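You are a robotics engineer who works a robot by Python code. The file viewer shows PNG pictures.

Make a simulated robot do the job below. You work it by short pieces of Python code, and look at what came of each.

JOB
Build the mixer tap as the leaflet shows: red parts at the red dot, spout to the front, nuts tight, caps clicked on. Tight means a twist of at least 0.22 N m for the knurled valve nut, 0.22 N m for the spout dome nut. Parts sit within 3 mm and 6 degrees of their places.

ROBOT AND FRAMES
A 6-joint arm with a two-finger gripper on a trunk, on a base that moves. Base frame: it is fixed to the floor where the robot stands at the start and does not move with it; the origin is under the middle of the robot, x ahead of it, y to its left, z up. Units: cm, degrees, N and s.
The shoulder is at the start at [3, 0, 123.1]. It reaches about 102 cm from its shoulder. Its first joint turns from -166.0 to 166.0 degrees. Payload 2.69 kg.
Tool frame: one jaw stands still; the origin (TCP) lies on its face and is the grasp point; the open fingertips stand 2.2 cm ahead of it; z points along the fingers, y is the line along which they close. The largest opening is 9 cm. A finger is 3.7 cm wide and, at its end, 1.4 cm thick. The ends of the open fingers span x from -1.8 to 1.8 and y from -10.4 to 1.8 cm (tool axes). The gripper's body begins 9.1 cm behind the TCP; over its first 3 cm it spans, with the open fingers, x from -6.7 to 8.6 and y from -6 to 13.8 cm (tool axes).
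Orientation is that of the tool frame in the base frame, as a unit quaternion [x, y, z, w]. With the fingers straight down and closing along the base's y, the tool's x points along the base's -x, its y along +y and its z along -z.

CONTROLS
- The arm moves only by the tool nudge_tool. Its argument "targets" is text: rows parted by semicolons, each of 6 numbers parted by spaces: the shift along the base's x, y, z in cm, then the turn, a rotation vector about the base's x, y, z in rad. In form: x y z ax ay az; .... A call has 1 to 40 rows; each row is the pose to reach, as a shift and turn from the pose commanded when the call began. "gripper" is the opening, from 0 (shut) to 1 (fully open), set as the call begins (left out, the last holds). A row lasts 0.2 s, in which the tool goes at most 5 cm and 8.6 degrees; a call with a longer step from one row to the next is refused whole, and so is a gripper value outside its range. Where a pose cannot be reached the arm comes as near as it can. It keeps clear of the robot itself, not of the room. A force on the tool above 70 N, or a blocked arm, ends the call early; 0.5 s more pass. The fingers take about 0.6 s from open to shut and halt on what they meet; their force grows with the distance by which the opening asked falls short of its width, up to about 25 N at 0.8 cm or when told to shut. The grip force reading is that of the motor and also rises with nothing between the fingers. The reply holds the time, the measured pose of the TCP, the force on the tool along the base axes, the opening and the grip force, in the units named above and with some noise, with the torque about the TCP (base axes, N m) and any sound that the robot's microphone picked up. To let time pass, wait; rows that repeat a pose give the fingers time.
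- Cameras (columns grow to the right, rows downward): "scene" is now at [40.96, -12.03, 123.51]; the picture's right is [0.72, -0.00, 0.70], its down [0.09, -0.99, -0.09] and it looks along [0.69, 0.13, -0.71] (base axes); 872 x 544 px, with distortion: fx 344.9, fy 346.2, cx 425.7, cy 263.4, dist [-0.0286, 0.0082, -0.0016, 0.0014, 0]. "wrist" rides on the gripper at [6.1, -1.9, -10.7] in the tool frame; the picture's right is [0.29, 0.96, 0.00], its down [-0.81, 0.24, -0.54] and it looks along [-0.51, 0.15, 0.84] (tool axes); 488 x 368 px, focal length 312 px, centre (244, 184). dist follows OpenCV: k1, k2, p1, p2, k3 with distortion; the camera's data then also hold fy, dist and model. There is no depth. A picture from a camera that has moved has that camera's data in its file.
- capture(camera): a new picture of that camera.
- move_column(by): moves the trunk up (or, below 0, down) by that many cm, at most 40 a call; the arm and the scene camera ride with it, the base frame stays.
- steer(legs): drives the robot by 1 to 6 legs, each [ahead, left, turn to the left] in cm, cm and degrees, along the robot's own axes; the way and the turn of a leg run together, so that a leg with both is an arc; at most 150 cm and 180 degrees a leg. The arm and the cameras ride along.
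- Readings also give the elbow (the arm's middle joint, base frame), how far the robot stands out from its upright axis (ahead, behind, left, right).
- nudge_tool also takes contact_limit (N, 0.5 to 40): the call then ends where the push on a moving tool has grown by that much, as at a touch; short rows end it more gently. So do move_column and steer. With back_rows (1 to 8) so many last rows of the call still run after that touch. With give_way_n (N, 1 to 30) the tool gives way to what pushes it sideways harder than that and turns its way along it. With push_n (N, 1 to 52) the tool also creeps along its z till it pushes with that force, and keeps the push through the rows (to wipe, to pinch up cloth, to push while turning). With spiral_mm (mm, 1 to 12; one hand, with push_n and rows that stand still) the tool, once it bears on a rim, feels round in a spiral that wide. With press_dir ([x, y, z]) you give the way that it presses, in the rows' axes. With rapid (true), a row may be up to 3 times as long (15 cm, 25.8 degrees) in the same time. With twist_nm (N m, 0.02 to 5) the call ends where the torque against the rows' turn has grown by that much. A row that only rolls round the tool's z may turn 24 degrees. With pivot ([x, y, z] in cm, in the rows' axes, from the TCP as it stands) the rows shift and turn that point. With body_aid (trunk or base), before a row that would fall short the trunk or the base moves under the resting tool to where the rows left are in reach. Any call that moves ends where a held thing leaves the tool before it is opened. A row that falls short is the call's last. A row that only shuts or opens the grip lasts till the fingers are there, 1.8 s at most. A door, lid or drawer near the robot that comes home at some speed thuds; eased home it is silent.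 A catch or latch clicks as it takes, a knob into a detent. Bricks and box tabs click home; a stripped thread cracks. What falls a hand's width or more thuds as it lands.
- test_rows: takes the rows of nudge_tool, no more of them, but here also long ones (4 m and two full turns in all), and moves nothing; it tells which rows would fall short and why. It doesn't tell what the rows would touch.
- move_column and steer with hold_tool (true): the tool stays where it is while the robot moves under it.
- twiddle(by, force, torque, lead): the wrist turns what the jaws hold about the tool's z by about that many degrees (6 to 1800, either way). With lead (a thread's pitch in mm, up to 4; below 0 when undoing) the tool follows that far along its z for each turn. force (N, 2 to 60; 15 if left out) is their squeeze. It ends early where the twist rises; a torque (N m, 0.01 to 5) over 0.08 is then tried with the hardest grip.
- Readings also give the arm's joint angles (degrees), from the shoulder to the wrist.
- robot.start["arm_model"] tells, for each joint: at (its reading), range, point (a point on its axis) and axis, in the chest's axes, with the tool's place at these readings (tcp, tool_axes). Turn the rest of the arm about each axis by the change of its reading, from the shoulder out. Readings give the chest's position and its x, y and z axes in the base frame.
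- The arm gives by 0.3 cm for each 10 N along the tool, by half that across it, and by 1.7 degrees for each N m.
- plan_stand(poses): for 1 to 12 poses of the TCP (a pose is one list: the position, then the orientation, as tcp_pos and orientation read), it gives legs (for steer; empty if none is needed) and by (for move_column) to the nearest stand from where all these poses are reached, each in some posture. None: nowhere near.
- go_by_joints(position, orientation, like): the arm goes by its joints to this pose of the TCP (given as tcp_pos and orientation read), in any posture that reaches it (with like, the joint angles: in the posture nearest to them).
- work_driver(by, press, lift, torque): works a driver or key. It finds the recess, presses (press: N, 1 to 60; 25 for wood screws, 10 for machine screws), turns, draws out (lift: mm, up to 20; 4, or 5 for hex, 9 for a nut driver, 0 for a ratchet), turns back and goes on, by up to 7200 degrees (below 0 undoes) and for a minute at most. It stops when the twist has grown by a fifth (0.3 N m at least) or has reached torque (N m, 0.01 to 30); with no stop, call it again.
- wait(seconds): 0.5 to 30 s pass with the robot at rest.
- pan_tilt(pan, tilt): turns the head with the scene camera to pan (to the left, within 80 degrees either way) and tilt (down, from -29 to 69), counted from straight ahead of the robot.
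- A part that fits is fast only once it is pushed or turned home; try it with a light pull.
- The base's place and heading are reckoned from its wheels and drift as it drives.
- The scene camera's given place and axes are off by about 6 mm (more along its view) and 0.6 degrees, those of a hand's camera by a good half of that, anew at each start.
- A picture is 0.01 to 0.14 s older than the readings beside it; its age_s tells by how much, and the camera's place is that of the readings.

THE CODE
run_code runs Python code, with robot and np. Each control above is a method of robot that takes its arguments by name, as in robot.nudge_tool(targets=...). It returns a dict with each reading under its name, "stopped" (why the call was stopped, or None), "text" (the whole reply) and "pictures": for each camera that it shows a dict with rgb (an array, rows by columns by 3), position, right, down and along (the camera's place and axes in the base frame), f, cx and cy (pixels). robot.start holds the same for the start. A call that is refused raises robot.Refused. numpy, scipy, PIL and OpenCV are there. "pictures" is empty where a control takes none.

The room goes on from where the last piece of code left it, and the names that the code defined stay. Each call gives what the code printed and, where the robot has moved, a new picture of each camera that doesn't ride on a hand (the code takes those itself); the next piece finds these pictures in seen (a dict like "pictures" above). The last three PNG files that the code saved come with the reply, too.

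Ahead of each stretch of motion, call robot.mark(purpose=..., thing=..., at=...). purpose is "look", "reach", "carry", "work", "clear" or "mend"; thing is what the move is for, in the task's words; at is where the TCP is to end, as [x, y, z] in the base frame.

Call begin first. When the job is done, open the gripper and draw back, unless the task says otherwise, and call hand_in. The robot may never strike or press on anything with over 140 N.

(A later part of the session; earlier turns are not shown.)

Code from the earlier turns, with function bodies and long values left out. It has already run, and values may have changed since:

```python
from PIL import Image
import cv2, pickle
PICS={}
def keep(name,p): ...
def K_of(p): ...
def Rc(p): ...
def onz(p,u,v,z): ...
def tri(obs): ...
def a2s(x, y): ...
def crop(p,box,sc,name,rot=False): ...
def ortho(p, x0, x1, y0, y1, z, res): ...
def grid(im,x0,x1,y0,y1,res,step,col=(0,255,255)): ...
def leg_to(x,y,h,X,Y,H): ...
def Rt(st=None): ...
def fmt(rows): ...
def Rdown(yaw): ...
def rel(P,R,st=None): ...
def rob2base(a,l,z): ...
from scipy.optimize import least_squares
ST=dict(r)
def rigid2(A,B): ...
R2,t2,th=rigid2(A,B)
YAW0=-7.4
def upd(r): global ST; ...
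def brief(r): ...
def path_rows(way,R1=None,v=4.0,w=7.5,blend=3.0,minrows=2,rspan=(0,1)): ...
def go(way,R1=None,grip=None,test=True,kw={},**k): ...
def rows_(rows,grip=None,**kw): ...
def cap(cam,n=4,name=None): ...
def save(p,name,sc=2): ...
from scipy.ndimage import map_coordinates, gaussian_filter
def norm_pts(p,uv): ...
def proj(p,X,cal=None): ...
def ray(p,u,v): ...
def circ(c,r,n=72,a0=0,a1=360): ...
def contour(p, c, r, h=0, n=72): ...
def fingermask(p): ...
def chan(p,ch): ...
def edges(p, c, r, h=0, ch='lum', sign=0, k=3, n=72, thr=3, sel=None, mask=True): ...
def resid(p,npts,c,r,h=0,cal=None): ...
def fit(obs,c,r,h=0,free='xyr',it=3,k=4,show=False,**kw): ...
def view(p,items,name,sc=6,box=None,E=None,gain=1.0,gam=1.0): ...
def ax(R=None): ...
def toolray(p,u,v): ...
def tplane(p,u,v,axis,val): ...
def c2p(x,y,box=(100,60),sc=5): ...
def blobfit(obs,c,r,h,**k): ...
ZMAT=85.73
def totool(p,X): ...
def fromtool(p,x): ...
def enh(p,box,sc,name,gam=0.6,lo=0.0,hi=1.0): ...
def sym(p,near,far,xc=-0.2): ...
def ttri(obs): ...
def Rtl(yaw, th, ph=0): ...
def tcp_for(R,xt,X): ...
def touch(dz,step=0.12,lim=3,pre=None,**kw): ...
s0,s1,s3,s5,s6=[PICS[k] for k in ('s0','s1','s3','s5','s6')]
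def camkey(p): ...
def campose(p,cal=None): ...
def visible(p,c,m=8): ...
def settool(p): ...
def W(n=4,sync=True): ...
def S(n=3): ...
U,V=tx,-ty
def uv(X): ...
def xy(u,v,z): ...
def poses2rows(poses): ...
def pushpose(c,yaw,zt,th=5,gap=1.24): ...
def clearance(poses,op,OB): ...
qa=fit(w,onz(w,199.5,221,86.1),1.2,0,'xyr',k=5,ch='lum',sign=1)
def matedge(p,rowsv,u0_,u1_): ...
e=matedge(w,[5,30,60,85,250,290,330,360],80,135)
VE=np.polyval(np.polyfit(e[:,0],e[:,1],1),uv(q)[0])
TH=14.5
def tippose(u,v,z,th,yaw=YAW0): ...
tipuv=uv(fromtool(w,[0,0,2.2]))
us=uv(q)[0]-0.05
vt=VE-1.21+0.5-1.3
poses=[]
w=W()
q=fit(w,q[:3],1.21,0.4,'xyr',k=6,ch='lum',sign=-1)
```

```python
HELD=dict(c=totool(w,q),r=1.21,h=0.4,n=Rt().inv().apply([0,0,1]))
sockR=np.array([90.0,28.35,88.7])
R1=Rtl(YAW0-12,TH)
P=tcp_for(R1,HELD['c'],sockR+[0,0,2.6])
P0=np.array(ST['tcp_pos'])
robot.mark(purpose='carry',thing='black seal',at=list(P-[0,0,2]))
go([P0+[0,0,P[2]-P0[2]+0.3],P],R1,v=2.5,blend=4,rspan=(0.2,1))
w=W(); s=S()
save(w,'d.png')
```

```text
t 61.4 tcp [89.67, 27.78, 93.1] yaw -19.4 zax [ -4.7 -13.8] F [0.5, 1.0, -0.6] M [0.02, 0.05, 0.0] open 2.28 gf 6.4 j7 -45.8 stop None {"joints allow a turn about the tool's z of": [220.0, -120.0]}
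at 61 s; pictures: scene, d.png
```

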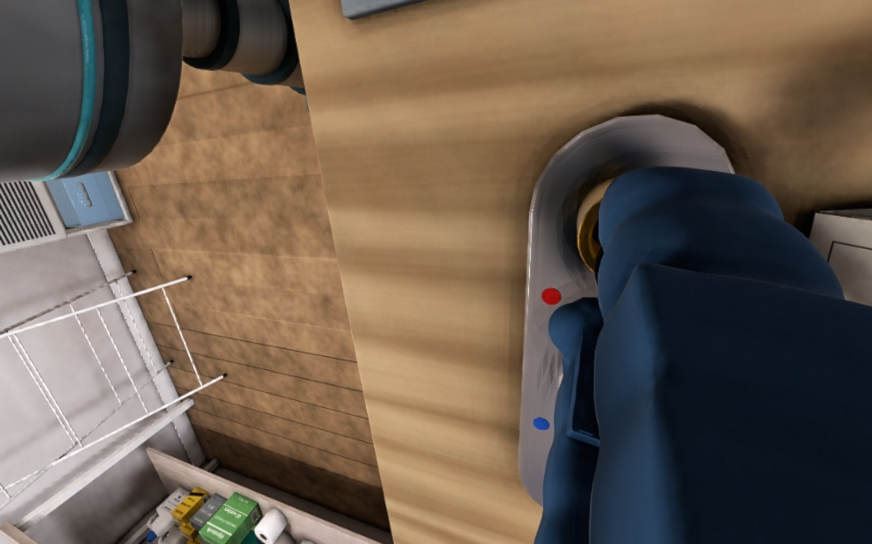

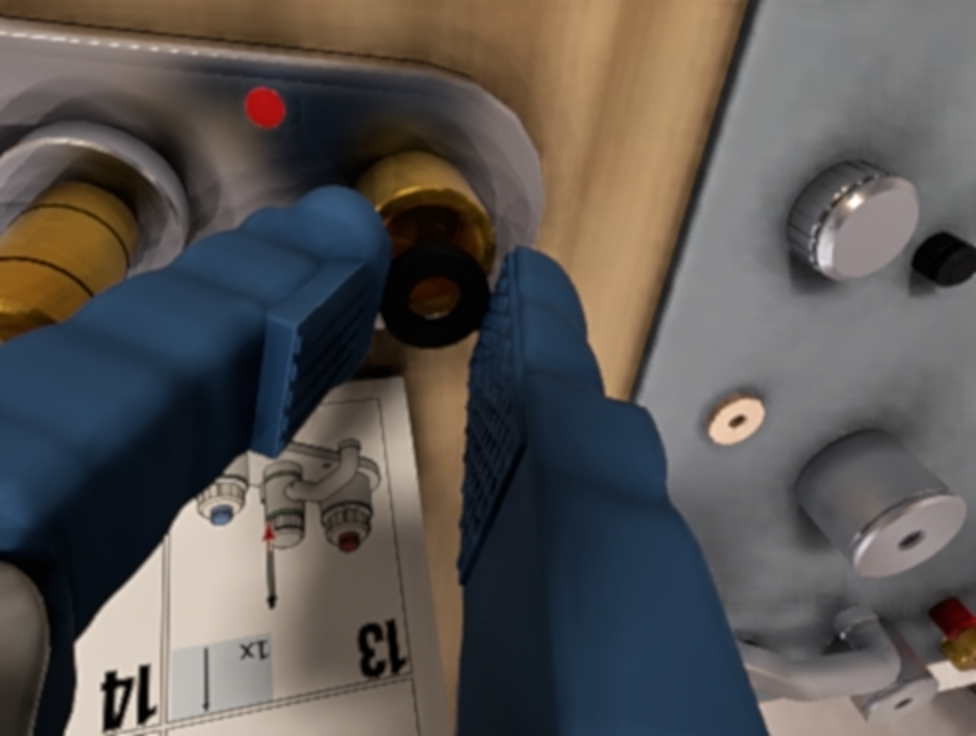

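```python
w=W(10); wR1=w; sR1=s
print(w['name'],s['name'],[k for k in PICS])
enh(w,(160,60,280,190),10,'c.png',0.6);
ss=[PICS[k] for k in PICS if k.startswith('s2') and len(k)==3]
print([p['name'] for p in ss])
a=enh(ss[0],(370,380,540,544),5,None,0.8); b_=enh(ss[1],(350,350,540,544),5,None,0.8)
im=Image.new('RGB',(1800,970)); im.paste(a,(0,0)); im.paste(b_,(850,0)); im.save('d.png')
```

```text
w26 s25 ['s0', 'w0', 's1', 's2', 's3', 's4', 's5', 'w5', 's6', 'w6', 'w7', 's7', 's8', 'w8', 'w9', 's9', 'w10', 'w11', 's11', 'w12', 'w13', 'w14', 's14', 'w15', 'w16', 'w17', 'w18', 'w21', 'w22', 's22', 'w23', 's23', 'w24', 'w25', 's25', 'w26']
['s22', 's23', 's25']
at 61 s; pictures: c.png, d.png
```

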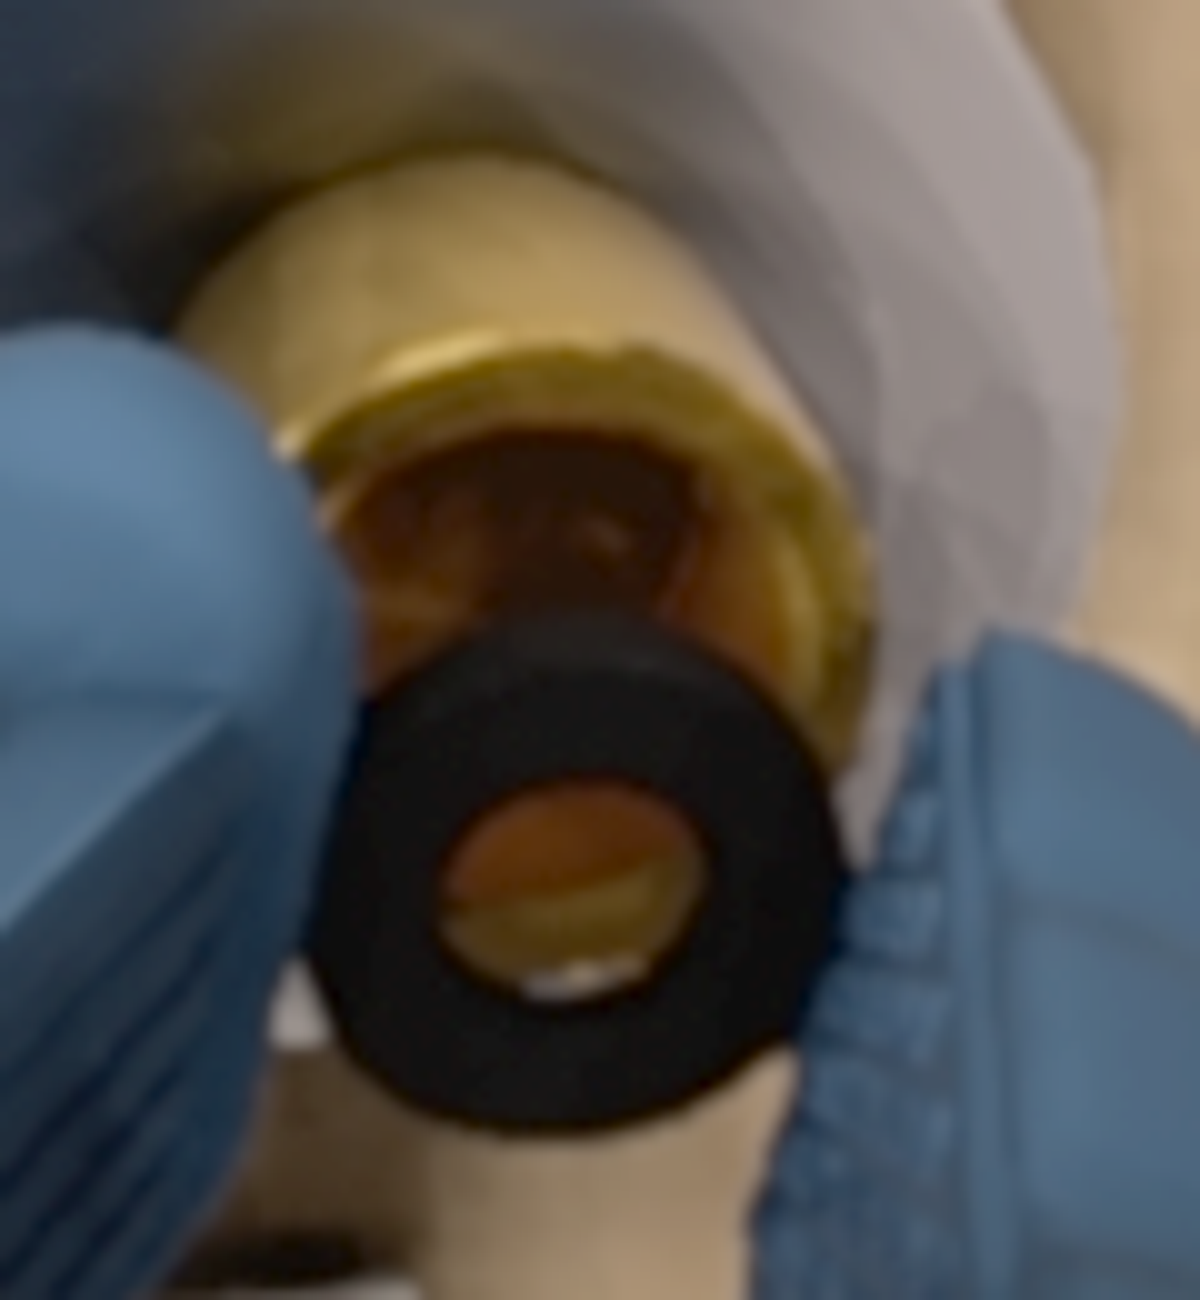

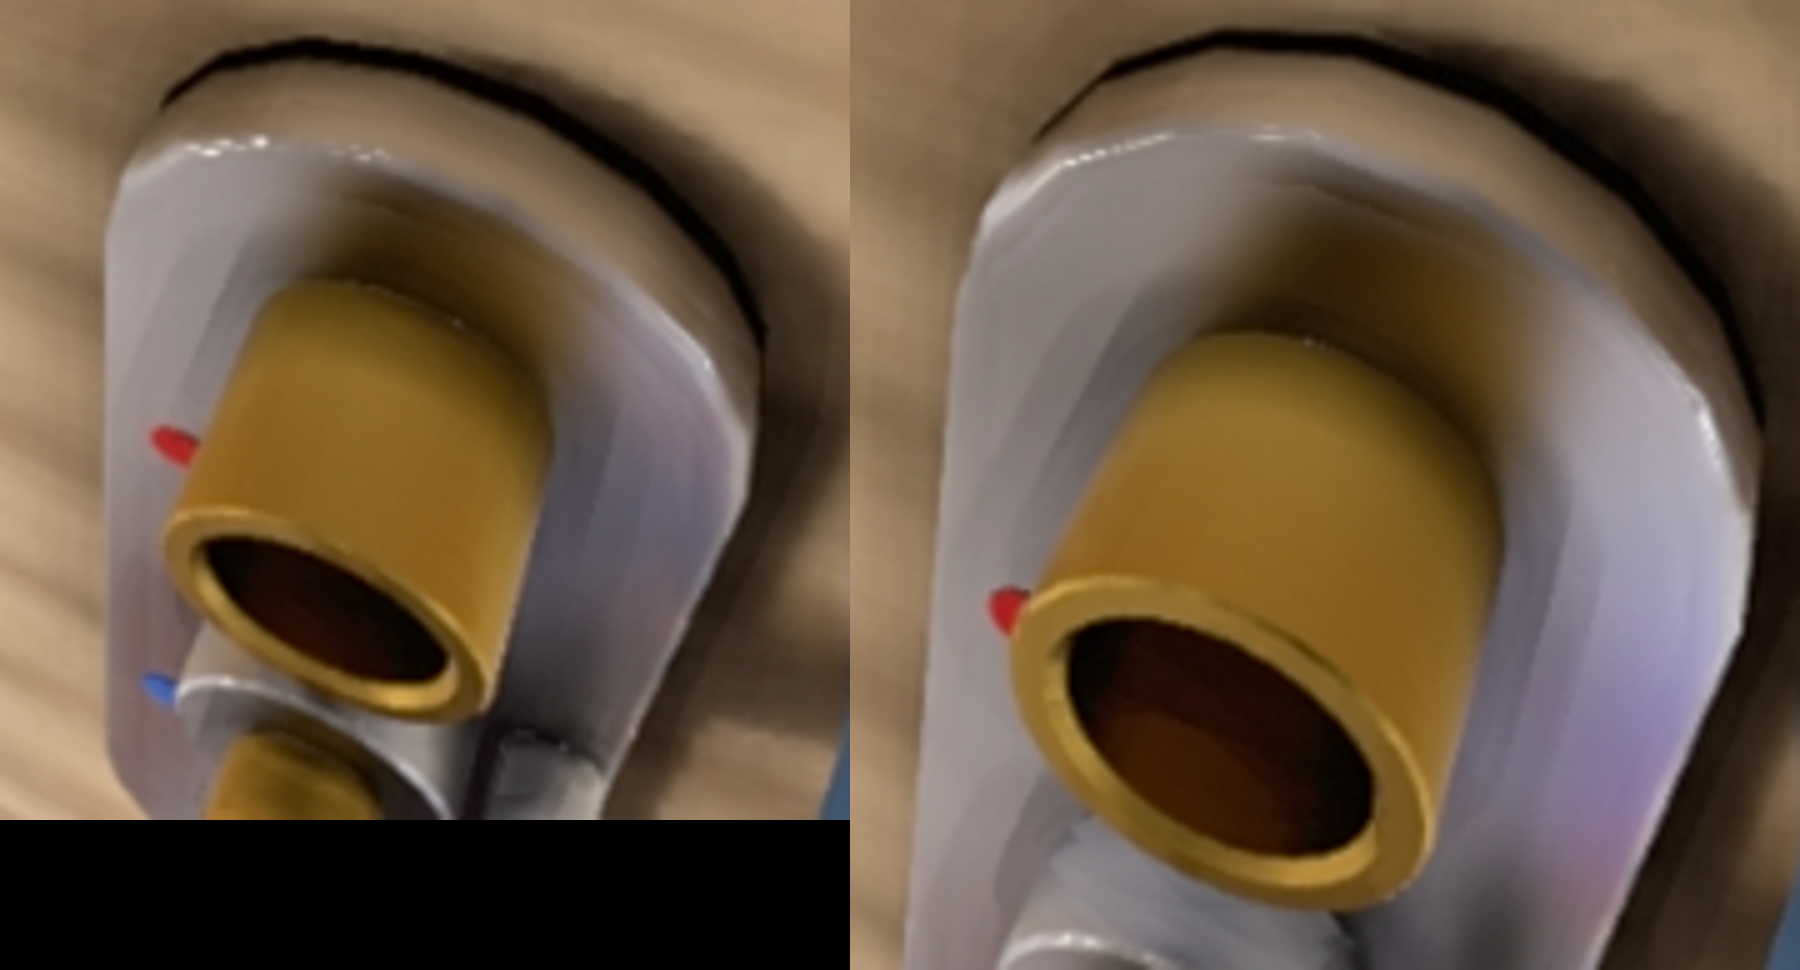

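```python
def snap(p,pts,k=1.6,ch=None):
    # refine hand-picked polyline points to the nearest strong colour edge
    pts=np.array(pts,float); I=[gaussian_filter(p['rgb'][...,i].astype(float),0.5) for i in range(3)] if ch is None else [gaussian_filter(chan(p,ch),0.5)]
    T=np.gradient(pts,axis=0); out=[]; s=np.arange(-k-0.5,k+0.51,0.125)
    for q,t in zip(pts,T):
        n=np.array([t[1],-t[0]])/np.linalg.norm(t); L=q+s[:,None]*n
        v=np.array([map_coordinates(i,[L[:,1],L[:,0]],order=3,prefilter=False) for i in I]); g=np.linalg.norm(v[:,8:]-v[:,:-8],axis=0); ss=s[4:-4]
        out.append(q+n*ss[np.argmax(g)])
    return np.array(out)
def cp(pts,box,sc): return [c2p(x,y,box,sc) for x,y in pts]
s23=PICS['s23']; b=(350-170,350)
side=cp([(1040,590),(1080,515),(1130,425),(1175,360),(1220,335),(1290,333),(1360,355),(1430,405),(1480,470),(1503,540),(1490,610),(1465,715),(1440,820),(1420,880),(1370,905),(1300,908),(1220,885),(1130,830),(1060,755),(1018,690),(1012,640)],b,5)
near=cp([(1078,628),(1120,616),(1180,620),(1250,648),(1320,700),(1365,760)],b,5)
far=cp([(1068,665),(1085,730),(1140,795),(1210,840),(1290,857),(1350,840),(1374,795)],b,5)
Ns=[norm_pts(s23,snap(s23,x)) for x in (side,near,far)]
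def f(v):
    x,y,zt,ro,ri,ch=v
    return np.r_[resid(s23,Ns[0],[x,y,zt-0.04],ro,zt-0.04-86.3),resid(s23,Ns[1],[x,y,zt],ri+ch),resid(s23,Ns[2],[x,y,zt-ch],ri)]
o=least_squares(f,[90,28.2,88.7,1.75,1.3,0.1],loss='cauchy',f_scale=0.5); print(o.x,o.fun.round(1))
b=(160,60)
side=cp([(180,330),(230,255),(300,195),(380,162),(460,152),(540,160),(620,195),(680,245),(720,300),(780,385),(840,475),(872,560),(875,630),(865,720)],b,10)
near=cp([(335,520),(400,462),(480,432),(560,425),(650,437)],b,10)
far=cp([(455,905),(560,890),(650,868)],b,10)
faro=cp([(535,978),(580,968),(630,960)],b,10)
Nw=[norm_pts(w,snap(w,x)) for x in (side,near,far,faro)]
def f(v):
    x,y,zt,ro,ri=v; ch=0.08
    return np.r_[resid(w,Nw[0],[x,y,zt-0.04],ro,zt-0.04-86.3),resid(w,Nw[1],[x,y,zt],ri+ch*0.6),resid(w,Nw[2],[x,y,zt-ch],ri),resid(w,Nw[3],[x,y,zt-0.04],ro)]
o2=least_squares(f,[90,28.2,88.7,1.75,1.3],loss='cauchy',f_scale=0.5); print(o2.x,o2.fun.round(1))
qs=fit(w,fromtool(w,HELD['c']),1.21,0.4,'xy',k=4,ch='r',sign=-1); print('seal',qs,totool(w,qs),HELD['c'],fit.rms,fit.n)
x,y,zt,ro,ri=o2.x
view(w,[[x,y,zt,ro,0],[x,y,zt,ri,0],[x,y,86.3,ro,0],qs],'c.png',10,box=(160,60,280,190),gam=0.6);
```

```text
[90.128 28.112 88.839  1.769  1.293  0.115] [-1.7 -0.3 -0.4  0.1  0.2  0.1 -0.2 -0.2  1.  -0.1  0.4  0.3 -0.1  0.3 -0.  -0.   0.  -0.4 -6.8 -0.   0.9  0.3  0.4 -0.1 -0.5 -0.3 -0.1  0.5  0.2
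  0.  -0.3 -0.  -0.   0.2]
[89.981 28.329 88.824  1.796  1.295] [-0.3 -0.1 -0.1 -0.2  0.4  0.5  0.2  0.1 -0.1  0.6 -1.  -0.4 -0.2 -0.4 -0.4  0.   0.1  0.2  1.4  2.6 -0.2 -0.2  0.9  0.5  1.1]
seal [90.133 28.549 91.324  1.21   0.4  ] [ 0.185 -1.245  1.553] [ 0.179 -1.238  1.555] 0.18909340839598832 44
at 61 s; pictures: c.png
```

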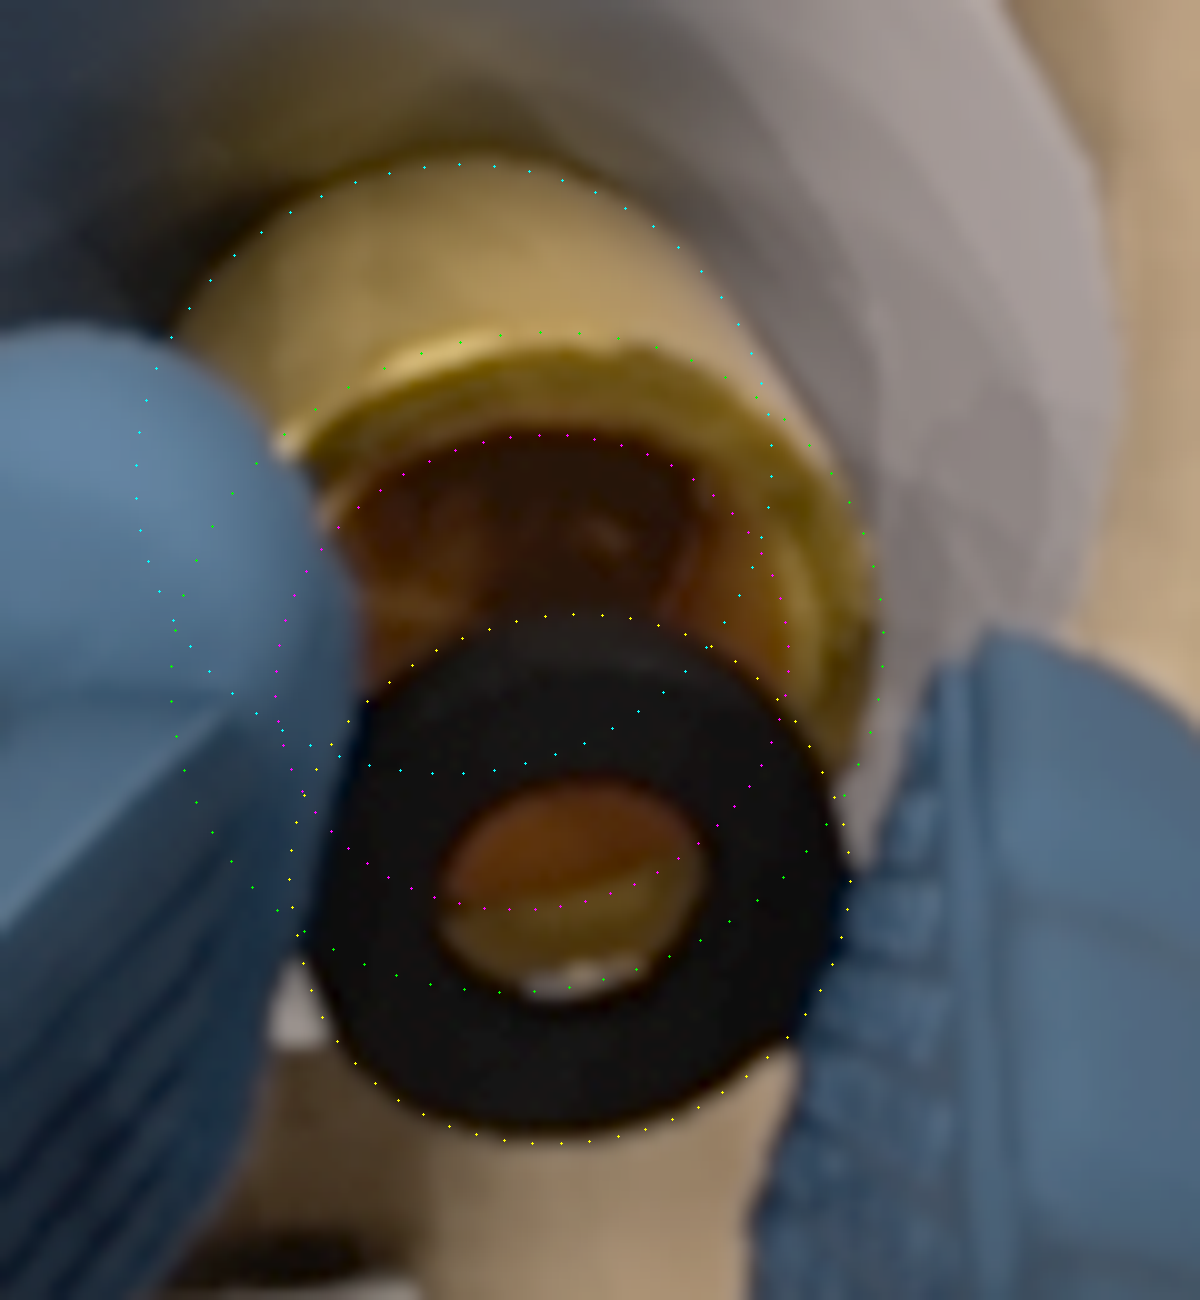

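```python
ZP=86.3; ZR=88.82; RO=1.785; RI=1.29
def occl(p,items,grow=2):
    m=fingermask(p).astype(np.uint8).copy()
    for q in items:
        cv2.fillConvexPoly(m,np.round(contour(p,q[:3],q[3],q[4],48)).astype(np.int32),1)
    return cv2.dilate(m,np.ones((2*grow+1,2*grow+1),np.uint8))>0
def snap2(p,C,k,ch=None,thr=4):
    I=[gaussian_filter(p['rgb'][...,i].astype(float),0.6) for i in range(3)] if ch is None else [gaussian_filter(chan(p,ch),0.6)]
    T=np.roll(C,-1,0)-np.roll(C,1,0); s=np.arange(-k-0.5,k+0.51,0.125); out=np.full(C.shape,np.nan)
    for j,(q,t) in enumerate(zip(C,T)):
        n=np.array([t[1],-t[0]])/np.linalg.norm(t); L=q+s[:,None]*n
        if L.min()<1 or L[:,0].max()>p['rgb'].shape[1]-2 or L[:,1].max()>p['rgb'].shape[0]-2: continue
        v=np.array([map_coordinates(i,[L[:,1],L[:,0]],order=3,prefilter=False) for i in I]); g=np.linalg.norm(v[:,8:]-v[:,:-8],axis=0); i=np.argmax(g)
        if 0<i<len(g)-1 and g[i]>thr: out[j]=q+n*s[4:-4][i]
    return out
def mfit(p,c,feats,hide=(),ks=(4,2.5,1.5),free=(0,1),verbose=True):
    # feats: (dz of top, r, h, arc) with arc None or (centre angle from the camera's side, half width); optional 5th: (dx,dy)
    c=np.array(c[:3],float); m=occl(p,hide); o,_=campose(p); free=list(free)
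    for k in ks:
        data=[]
        for F in feats:
            dz,r_,h,arc=F[:4]; off=np.r_[F[4] if len(F)>4 else (0,0),dz]; cc=c+off; n=90
            C=contour(p,cc,r_,h,n); E=snap2(p,C,k); ok=~np.isnan(E[:,0])
            if arc is not None:
                X=np.array([onz(p,*x,cc[2]-h/2) for x in C]); a=np.degrees(np.arctan2(X[:,1]-cc[1],X[:,0]-cc[0])-np.arctan2(o[1]-cc[1],o[0]-cc[0]))
                ok&=np.abs((a-arc[0]+180)%360-180)<=arc[1]
            for j in np.where(ok)[0]:
                if m[int(round(E[j,1])),int(round(E[j,0]))] or m[int(np.clip(round(C[j,1]),0,m.shape[0]-1)),int(np.clip(round(C[j,0]),0,m.shape[1]-1))]: ok[j]=False
            if ok.sum(): data.append((off,r_,h,norm_pts(p,E[ok]),E[ok]))
        def f(x):
            cc=c.copy(); cc[free]=x; return np.concatenate([resid(p,N,cc+off,r_,h) for off,r_,h,N,_ in data])
        s=least_squares(f,c[free],loss='cauchy',f_scale=0.5); c[free]=s.x
    mfit.E=np.concatenate([d[4] for d in data]); 
    if verbose: print('mfit',c,'n',[len(d[3]) for d in data],'med',np.median(np.abs(s.fun)).round(2))
    return c
SOCK=[(-0.04,RO,ZR-0.04-ZP,None),(0,RI+0.05,0,(0,60)),(-0.08,RI,0,(180,110))]
sockR=mfit(w,[89.98,28.33,ZR],SOCK,hide=[qs]); HELD['c']=totool(w,qs)
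d=sockR+[0,0,1.15]-qs[:3]
rows_([d*0.4+[d[0]*0.3,d[1]*0.3,0],d*0.85,d])
w=W(6)
qs=fit(w,fromtool(w,HELD['c']),1.21,0.4,'xy',k=3,ch='r',sign=-1); print('seal',qs,totool(w,qs),fit.rms,fit.n)
c=mfit(w,sockR,SOCK,hide=[qs]); print('offset',c-qs[:3])
view(w,[[*c,RO,0],[*c,RI,0],[*c[:2],ZP,RO,0],qs],'c.png',10,box=(160,70,280,190),gam=0.6,E=mfit.E);
```

```text
mfit [89.994 28.307 88.82 ] n [35, 20, 10] med 0.15
t 62.4 tcp [89.46, 27.42, 91.71] yaw -19.3 zax [ -4.7 -13.7] F [-0.5, 0.2, -0.7] M [-0.01, 0.0, 0.0] open 2.28 gf 7.2 j7 -46.7 stop None {"joints allow a turn about the tool's z of": [220.0, -120.0]}
seal [89.962 28.161 89.949  1.21   0.4  ] [ 0.181 -1.233  1.556] 0.10181527575965513 30
mfit [90.054 28.197 88.82 ] n [27, 16, 1] med 0.22
offset [ 0.092  0.036 -1.129]
at 62 s; pictures: scene, c.png
```

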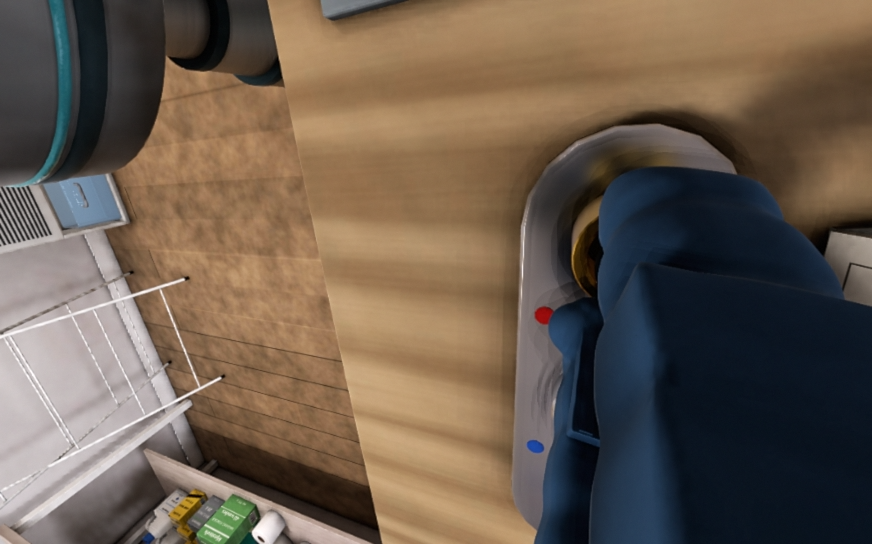

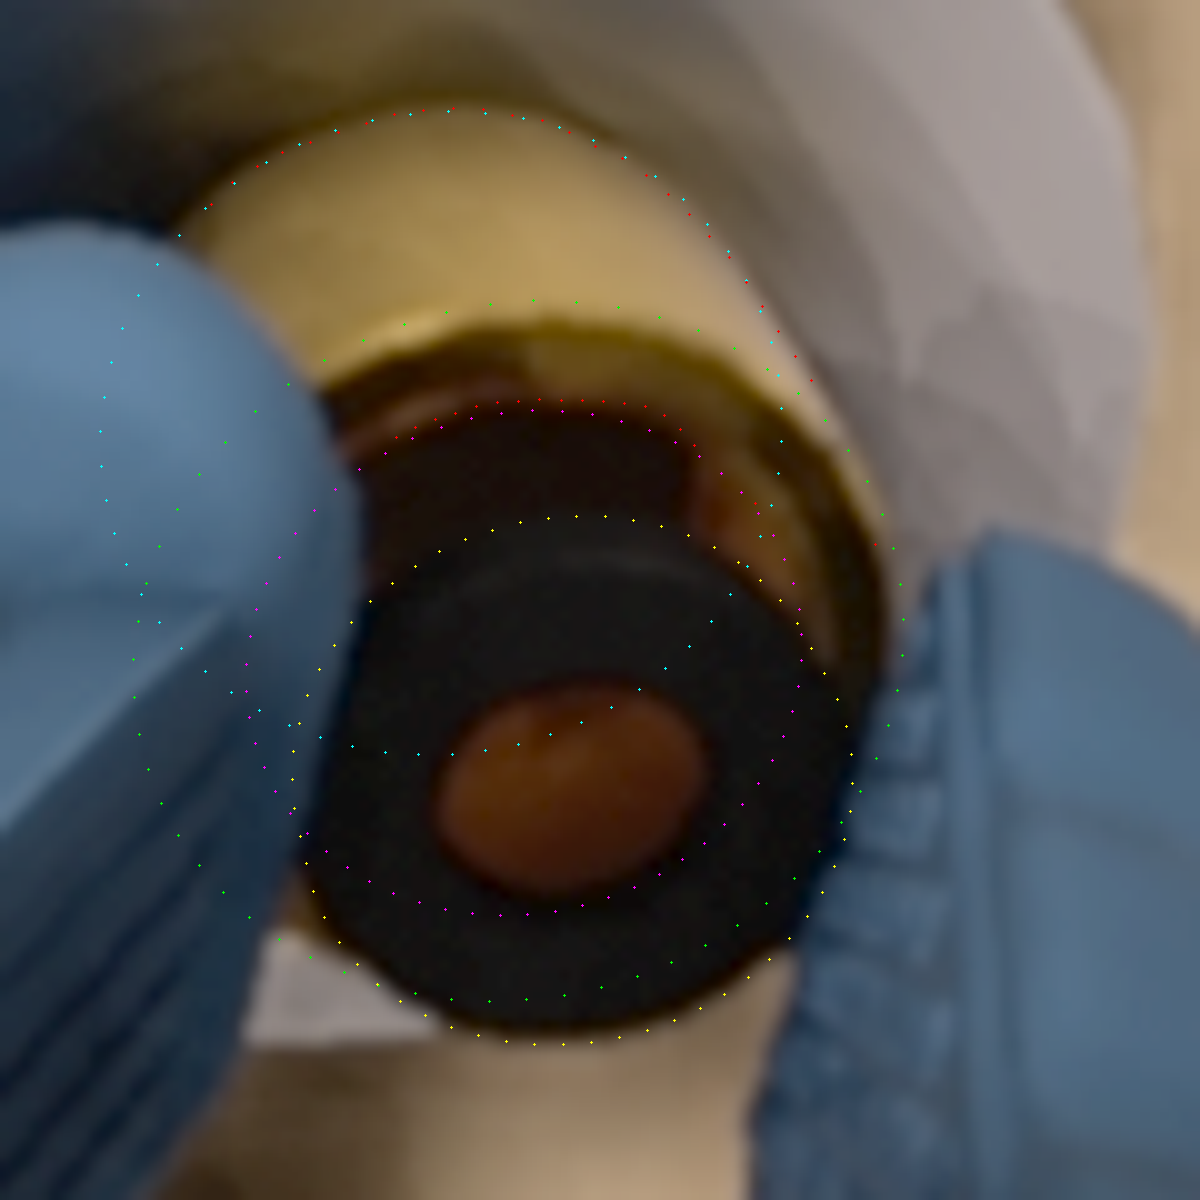

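```python
def dot(p,c0,ch='red'):
    q=fit(p,[c0[0],c0[1],ZP],0.4,0,'xy',k=8,ch=ch,sign=1,it=2); q=fit(p,q[:3],0.4,0,'xyr',k=3,ch=ch,sign=1,it=2); return q
d1=dot(wR1,[93.1,31.7]); d2=dot(w,[93.1,31.6]); print(d1,d2,sockR-d1[:3],c-d2[:3])
DR=((sockR-d1[:3])*2+(c-d2[:3]))/3
d=d2[:3]+DR-qs[:3]; print(d)
r=touch(0.9,0.08,2.5,pre=[[d[0],d[1],-0.1]])
w=W(6)
qs=fit(w,fromtool(w,HELD['c']),1.21,0.4,'xy',k=3,ch='r',sign=-1); print('seal',qs,totool(w,qs),fit.rms,fit.n)
d2=dot(w,d2); print(d2,'offset by dot',d2[:3]+DR-qs[:3])
c=mfit(w,d2[:3]+DR,SOCK,hide=[qs]); print('offset',c-qs[:3],'tip',fromtool(w,[0,0,2.2]))
view(w,[[*c,RO,0],[*c,RI,0],[*c[:2],ZP,RO,0],qs],'c.png',10,box=(160,70,280,190),gam=0.6,E=mfit.E);
```

```text
[93.24  31.554 86.3    0.446  0.   ] [93.292 31.46  86.3    0.443  0.   ] [-3.246 -3.247  2.52 ] [-3.238 -3.263  2.52 ]
[ 0.087  0.047 -1.129]
t 64.5 tcp [89.35, 27.61, 91.29] yaw -19.2 zax [ -4.6 -13.6] F [0.6, 0.1, 1.0] M [0.04, 0.0, -0.03] open 2.28 gf 7.2 j7 -47.1 stop stopped in row 8: the force on the tool changed by as much as was asked; the commanded pose now lies on the row's line, as far along as the tool got {"joints allow a turn about the tool's z of": [220.0, -120.0], 'stopped in row 8': "the force on the tool changed by as much as was asked; the commanded pose now lies on the row's line, as far along as the tool got"}
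seal [90.009 28.242 89.494  1.21   0.4  ] [ 0.173 -1.241  1.554] 0.22268591490255754 30
[93.259 31.486 86.3    0.445  0.   ] offset by dot [ 0.007 -0.008 -0.674]
mfit [90.028 28.239 88.82 ] n [29, 17, 1] med 0.13
offset [ 0.019 -0.003 -0.674] tip [89.395 27.011 89.184]
at 64 s; pictures: scene, c.png
```

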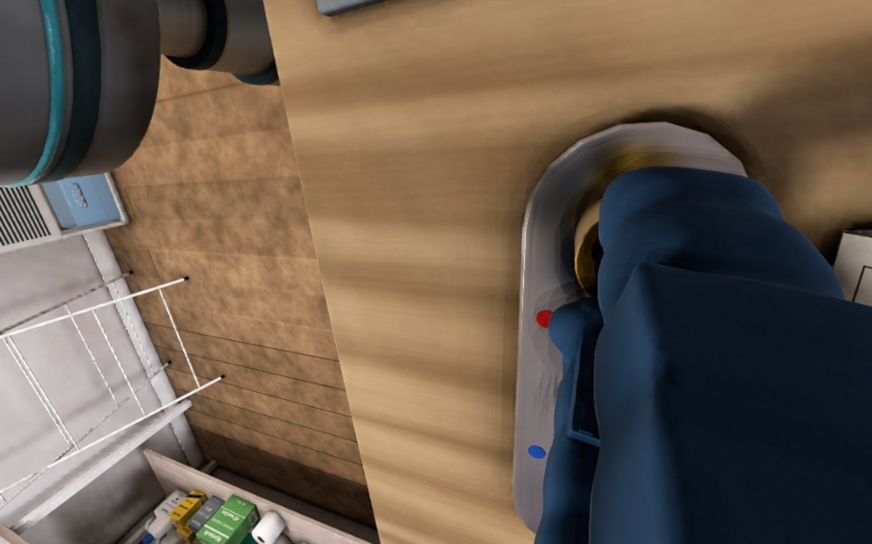

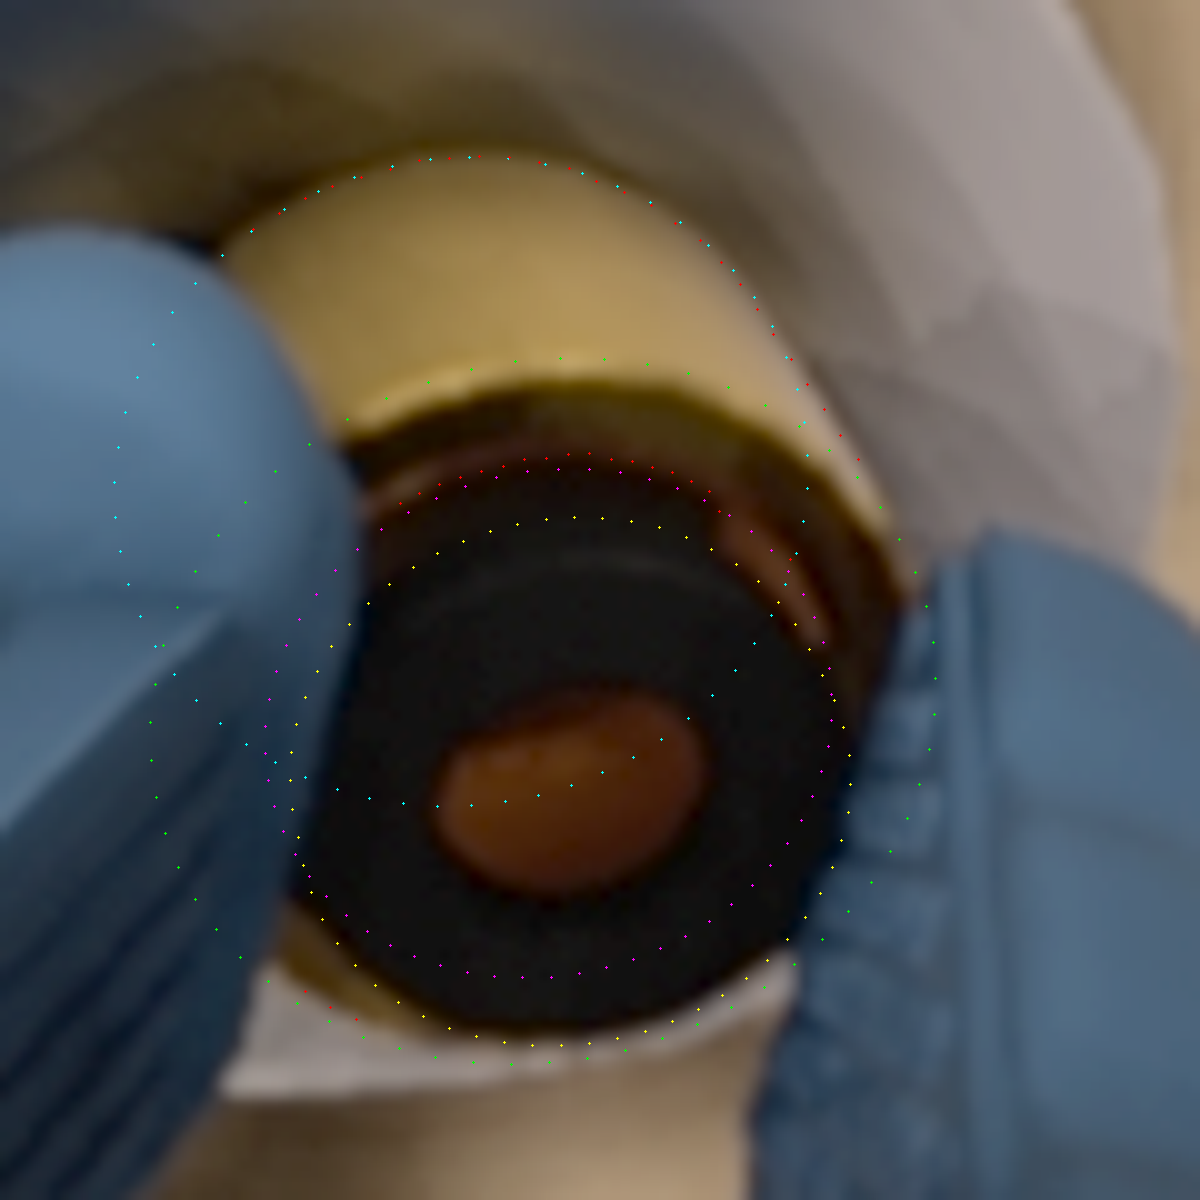

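```python
robot.mark(purpose='clear',thing='black seal',at=list(np.array(ST['tcp_pos'])+[0,0,0]))
r=rows_([[0,0,0]]*2,grip=2.9)
w=W(6)
view(w,[[*c,RI,0]],'c.png',10,box=(160,70,280,190),gam=0.5);
```

```text
t 65.2 tcp [89.35, 27.61, 91.24] yaw -19.3 zax [ -5.  -13.6] F [0.5, -0.4, 0.2] M [0.0, 0.01, -0.02] open 2.86 gf 0.0 j7 -48.2 stop None {'mean force': [-0.14, -0.01, 0.51], "joints allow a turn about the tool's z of": [220.0, -120.0]}
at 65 s; pictures: scene, c.png
```

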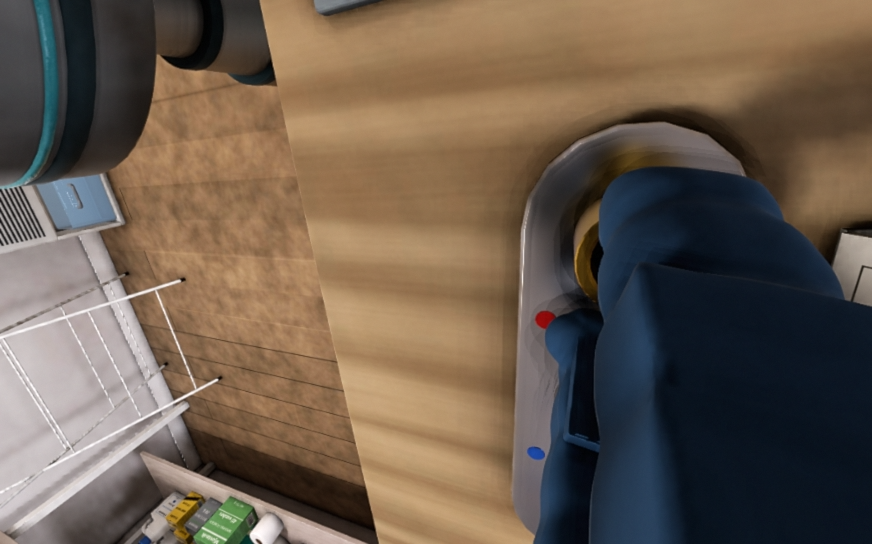

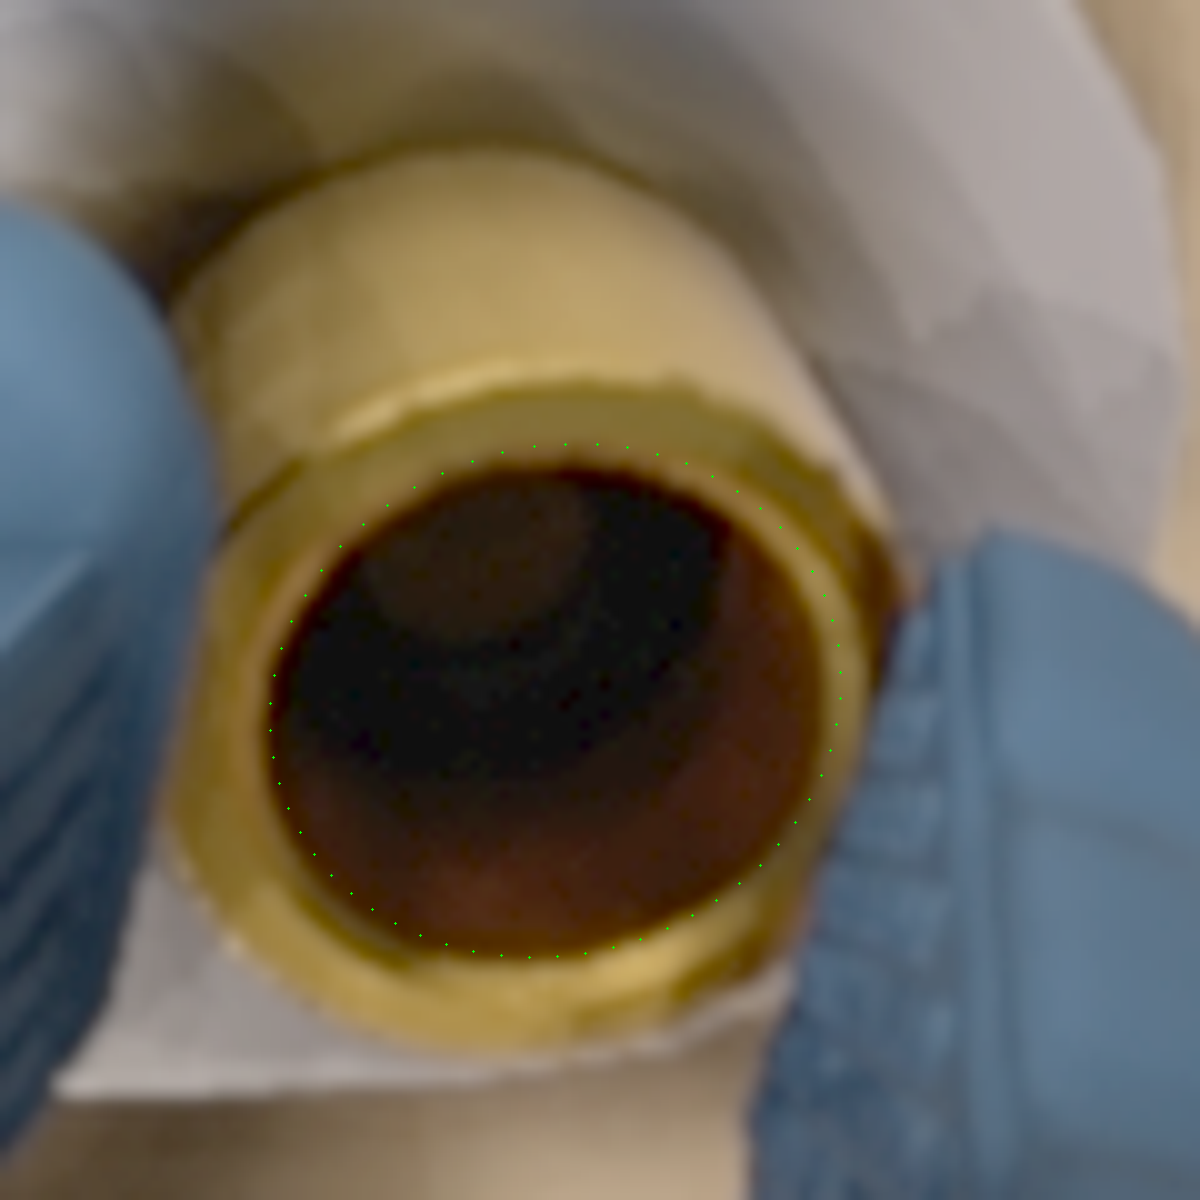

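```python
w=W(12)
d2=dot(w,d2); c=mfit(w,d2[:3]+DR,SOCK); print(c-d2[:3])
qi=fit(w,c-[0,0,0.1],RI,0,'xyr',ch='r',sign=-1,k=4); print('bore',qi,fit.rms,fit.n)
for z in (86.7,87.0): print(z,onz(w,*c2p(475,545,(160,70),10),z)-c)
view(w,[[*qi[:3],qi[3],0],[*qi[:2],86.75,1.21,0],[*qi[:2],86.75,0.6,0]],'c.png',10,box=(160,70,280,190),gam=0.45,gain=2.0);
```

```text
mfit [89.917 28.283 88.82 ] n [47, 30, 43] med 0.28
[-3.226 -3.25   2.52 ]
bore [89.914 28.284 88.72   1.29   0.   ] 0.14162503341551502 65
86.7 [-0.059  0.046 -2.12 ]
87.0 [ 0.089  0.075 -1.82 ]
at 65 s; pictures: c.png
```

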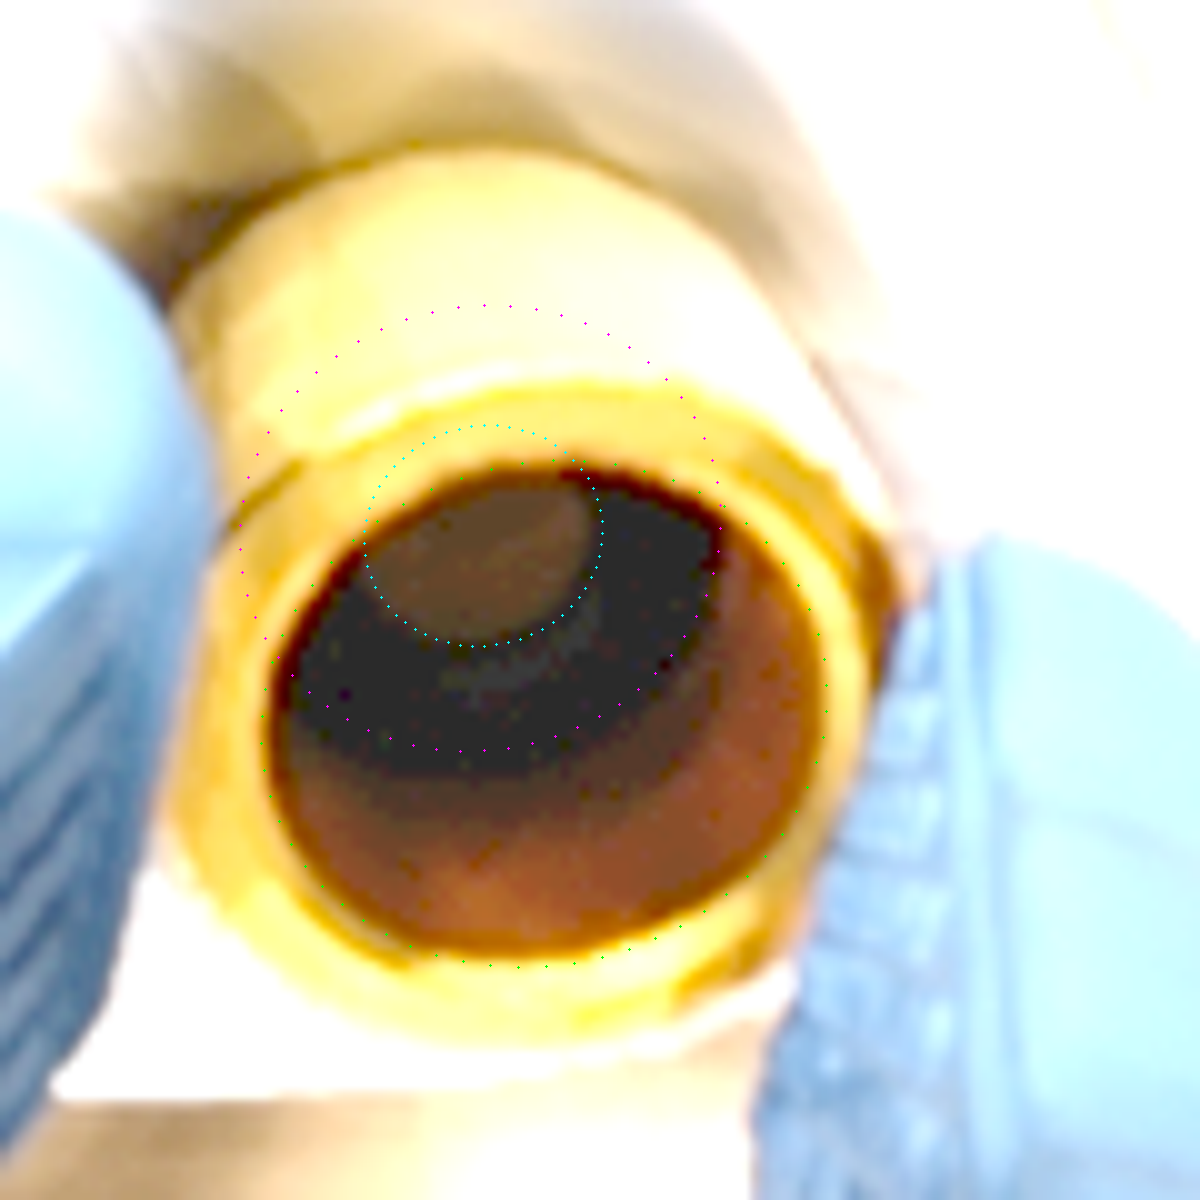

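```python
DR=(c-d2[:3]+DR)/2
def orthoUV(p,u0,u1,v0,v1,z,res,oldframe=False):
    us=np.arange(u0,u1,res); vs=np.arange(v0,v1,res); A,B=np.meshgrid(us,vs,indexing='ij')
    P=A.reshape(-1,1)*U+B.reshape(-1,1)*V; P[:,2]=z
    if oldframe: P[:,:2]=(P[:,:2]-t2)@R2
    o,R=campose(p) if 'cam' in p else (p['position'],Rc(p)); c=(P-o)@R; K,d=K_of(p)
    x=c[:,0]/c[:,2];y=c[:,1]/c[:,2];r2=x*x+y*y;k=1+d[0]*r2+d[1]*r2*r2
    uu=K[0,0]*(x*k+2*d[2]*x*y+d[3]*(r2+2*x*x))+K[0,2];vv=K[1,1]*(y*k+d[2]*(r2+2*y*y)+2*d[3]*x*y)+K[1,2]
    bad=(c[:,2]<=0)|(r2>4);uu[bad]=-10
    im=cv2.remap(p['rgb'],uu.reshape(A.shape).astype(np.float32),vv.reshape(A.shape).astype(np.float32),cv2.INTER_CUBIC)
    im=(255*(im/255.)**0.75).astype(np.uint8)
    for u in np.arange(np.ceil(u0/5)*5,u1,5):
        r_=int(round((u-u0)/res)); im[r_,::3]=(0,255,255); cv2.putText(im,'%g'%u,(2,r_-2),0,0.45,(255,255,0),1)
    for v in np.arange(np.ceil(v0/5)*5,v1,5):
        c_=int(round((v-v0)/res)); im[::3,c_]=(0,255,255); cv2.putText(im,'%g'%v,(c_+2,12),0,0.45,(255,255,0),1)
    return im
a=orthoUV(s0,42,102,-17,35,85.6,0.06,True); b_=orthoUV(PICS['s6'],42,102,-17,35,85.7,0.06)
Image.fromarray(np.concatenate([a,b_],1)).save('c.png')
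```

```text
at 65 s; pictures: c.png
```

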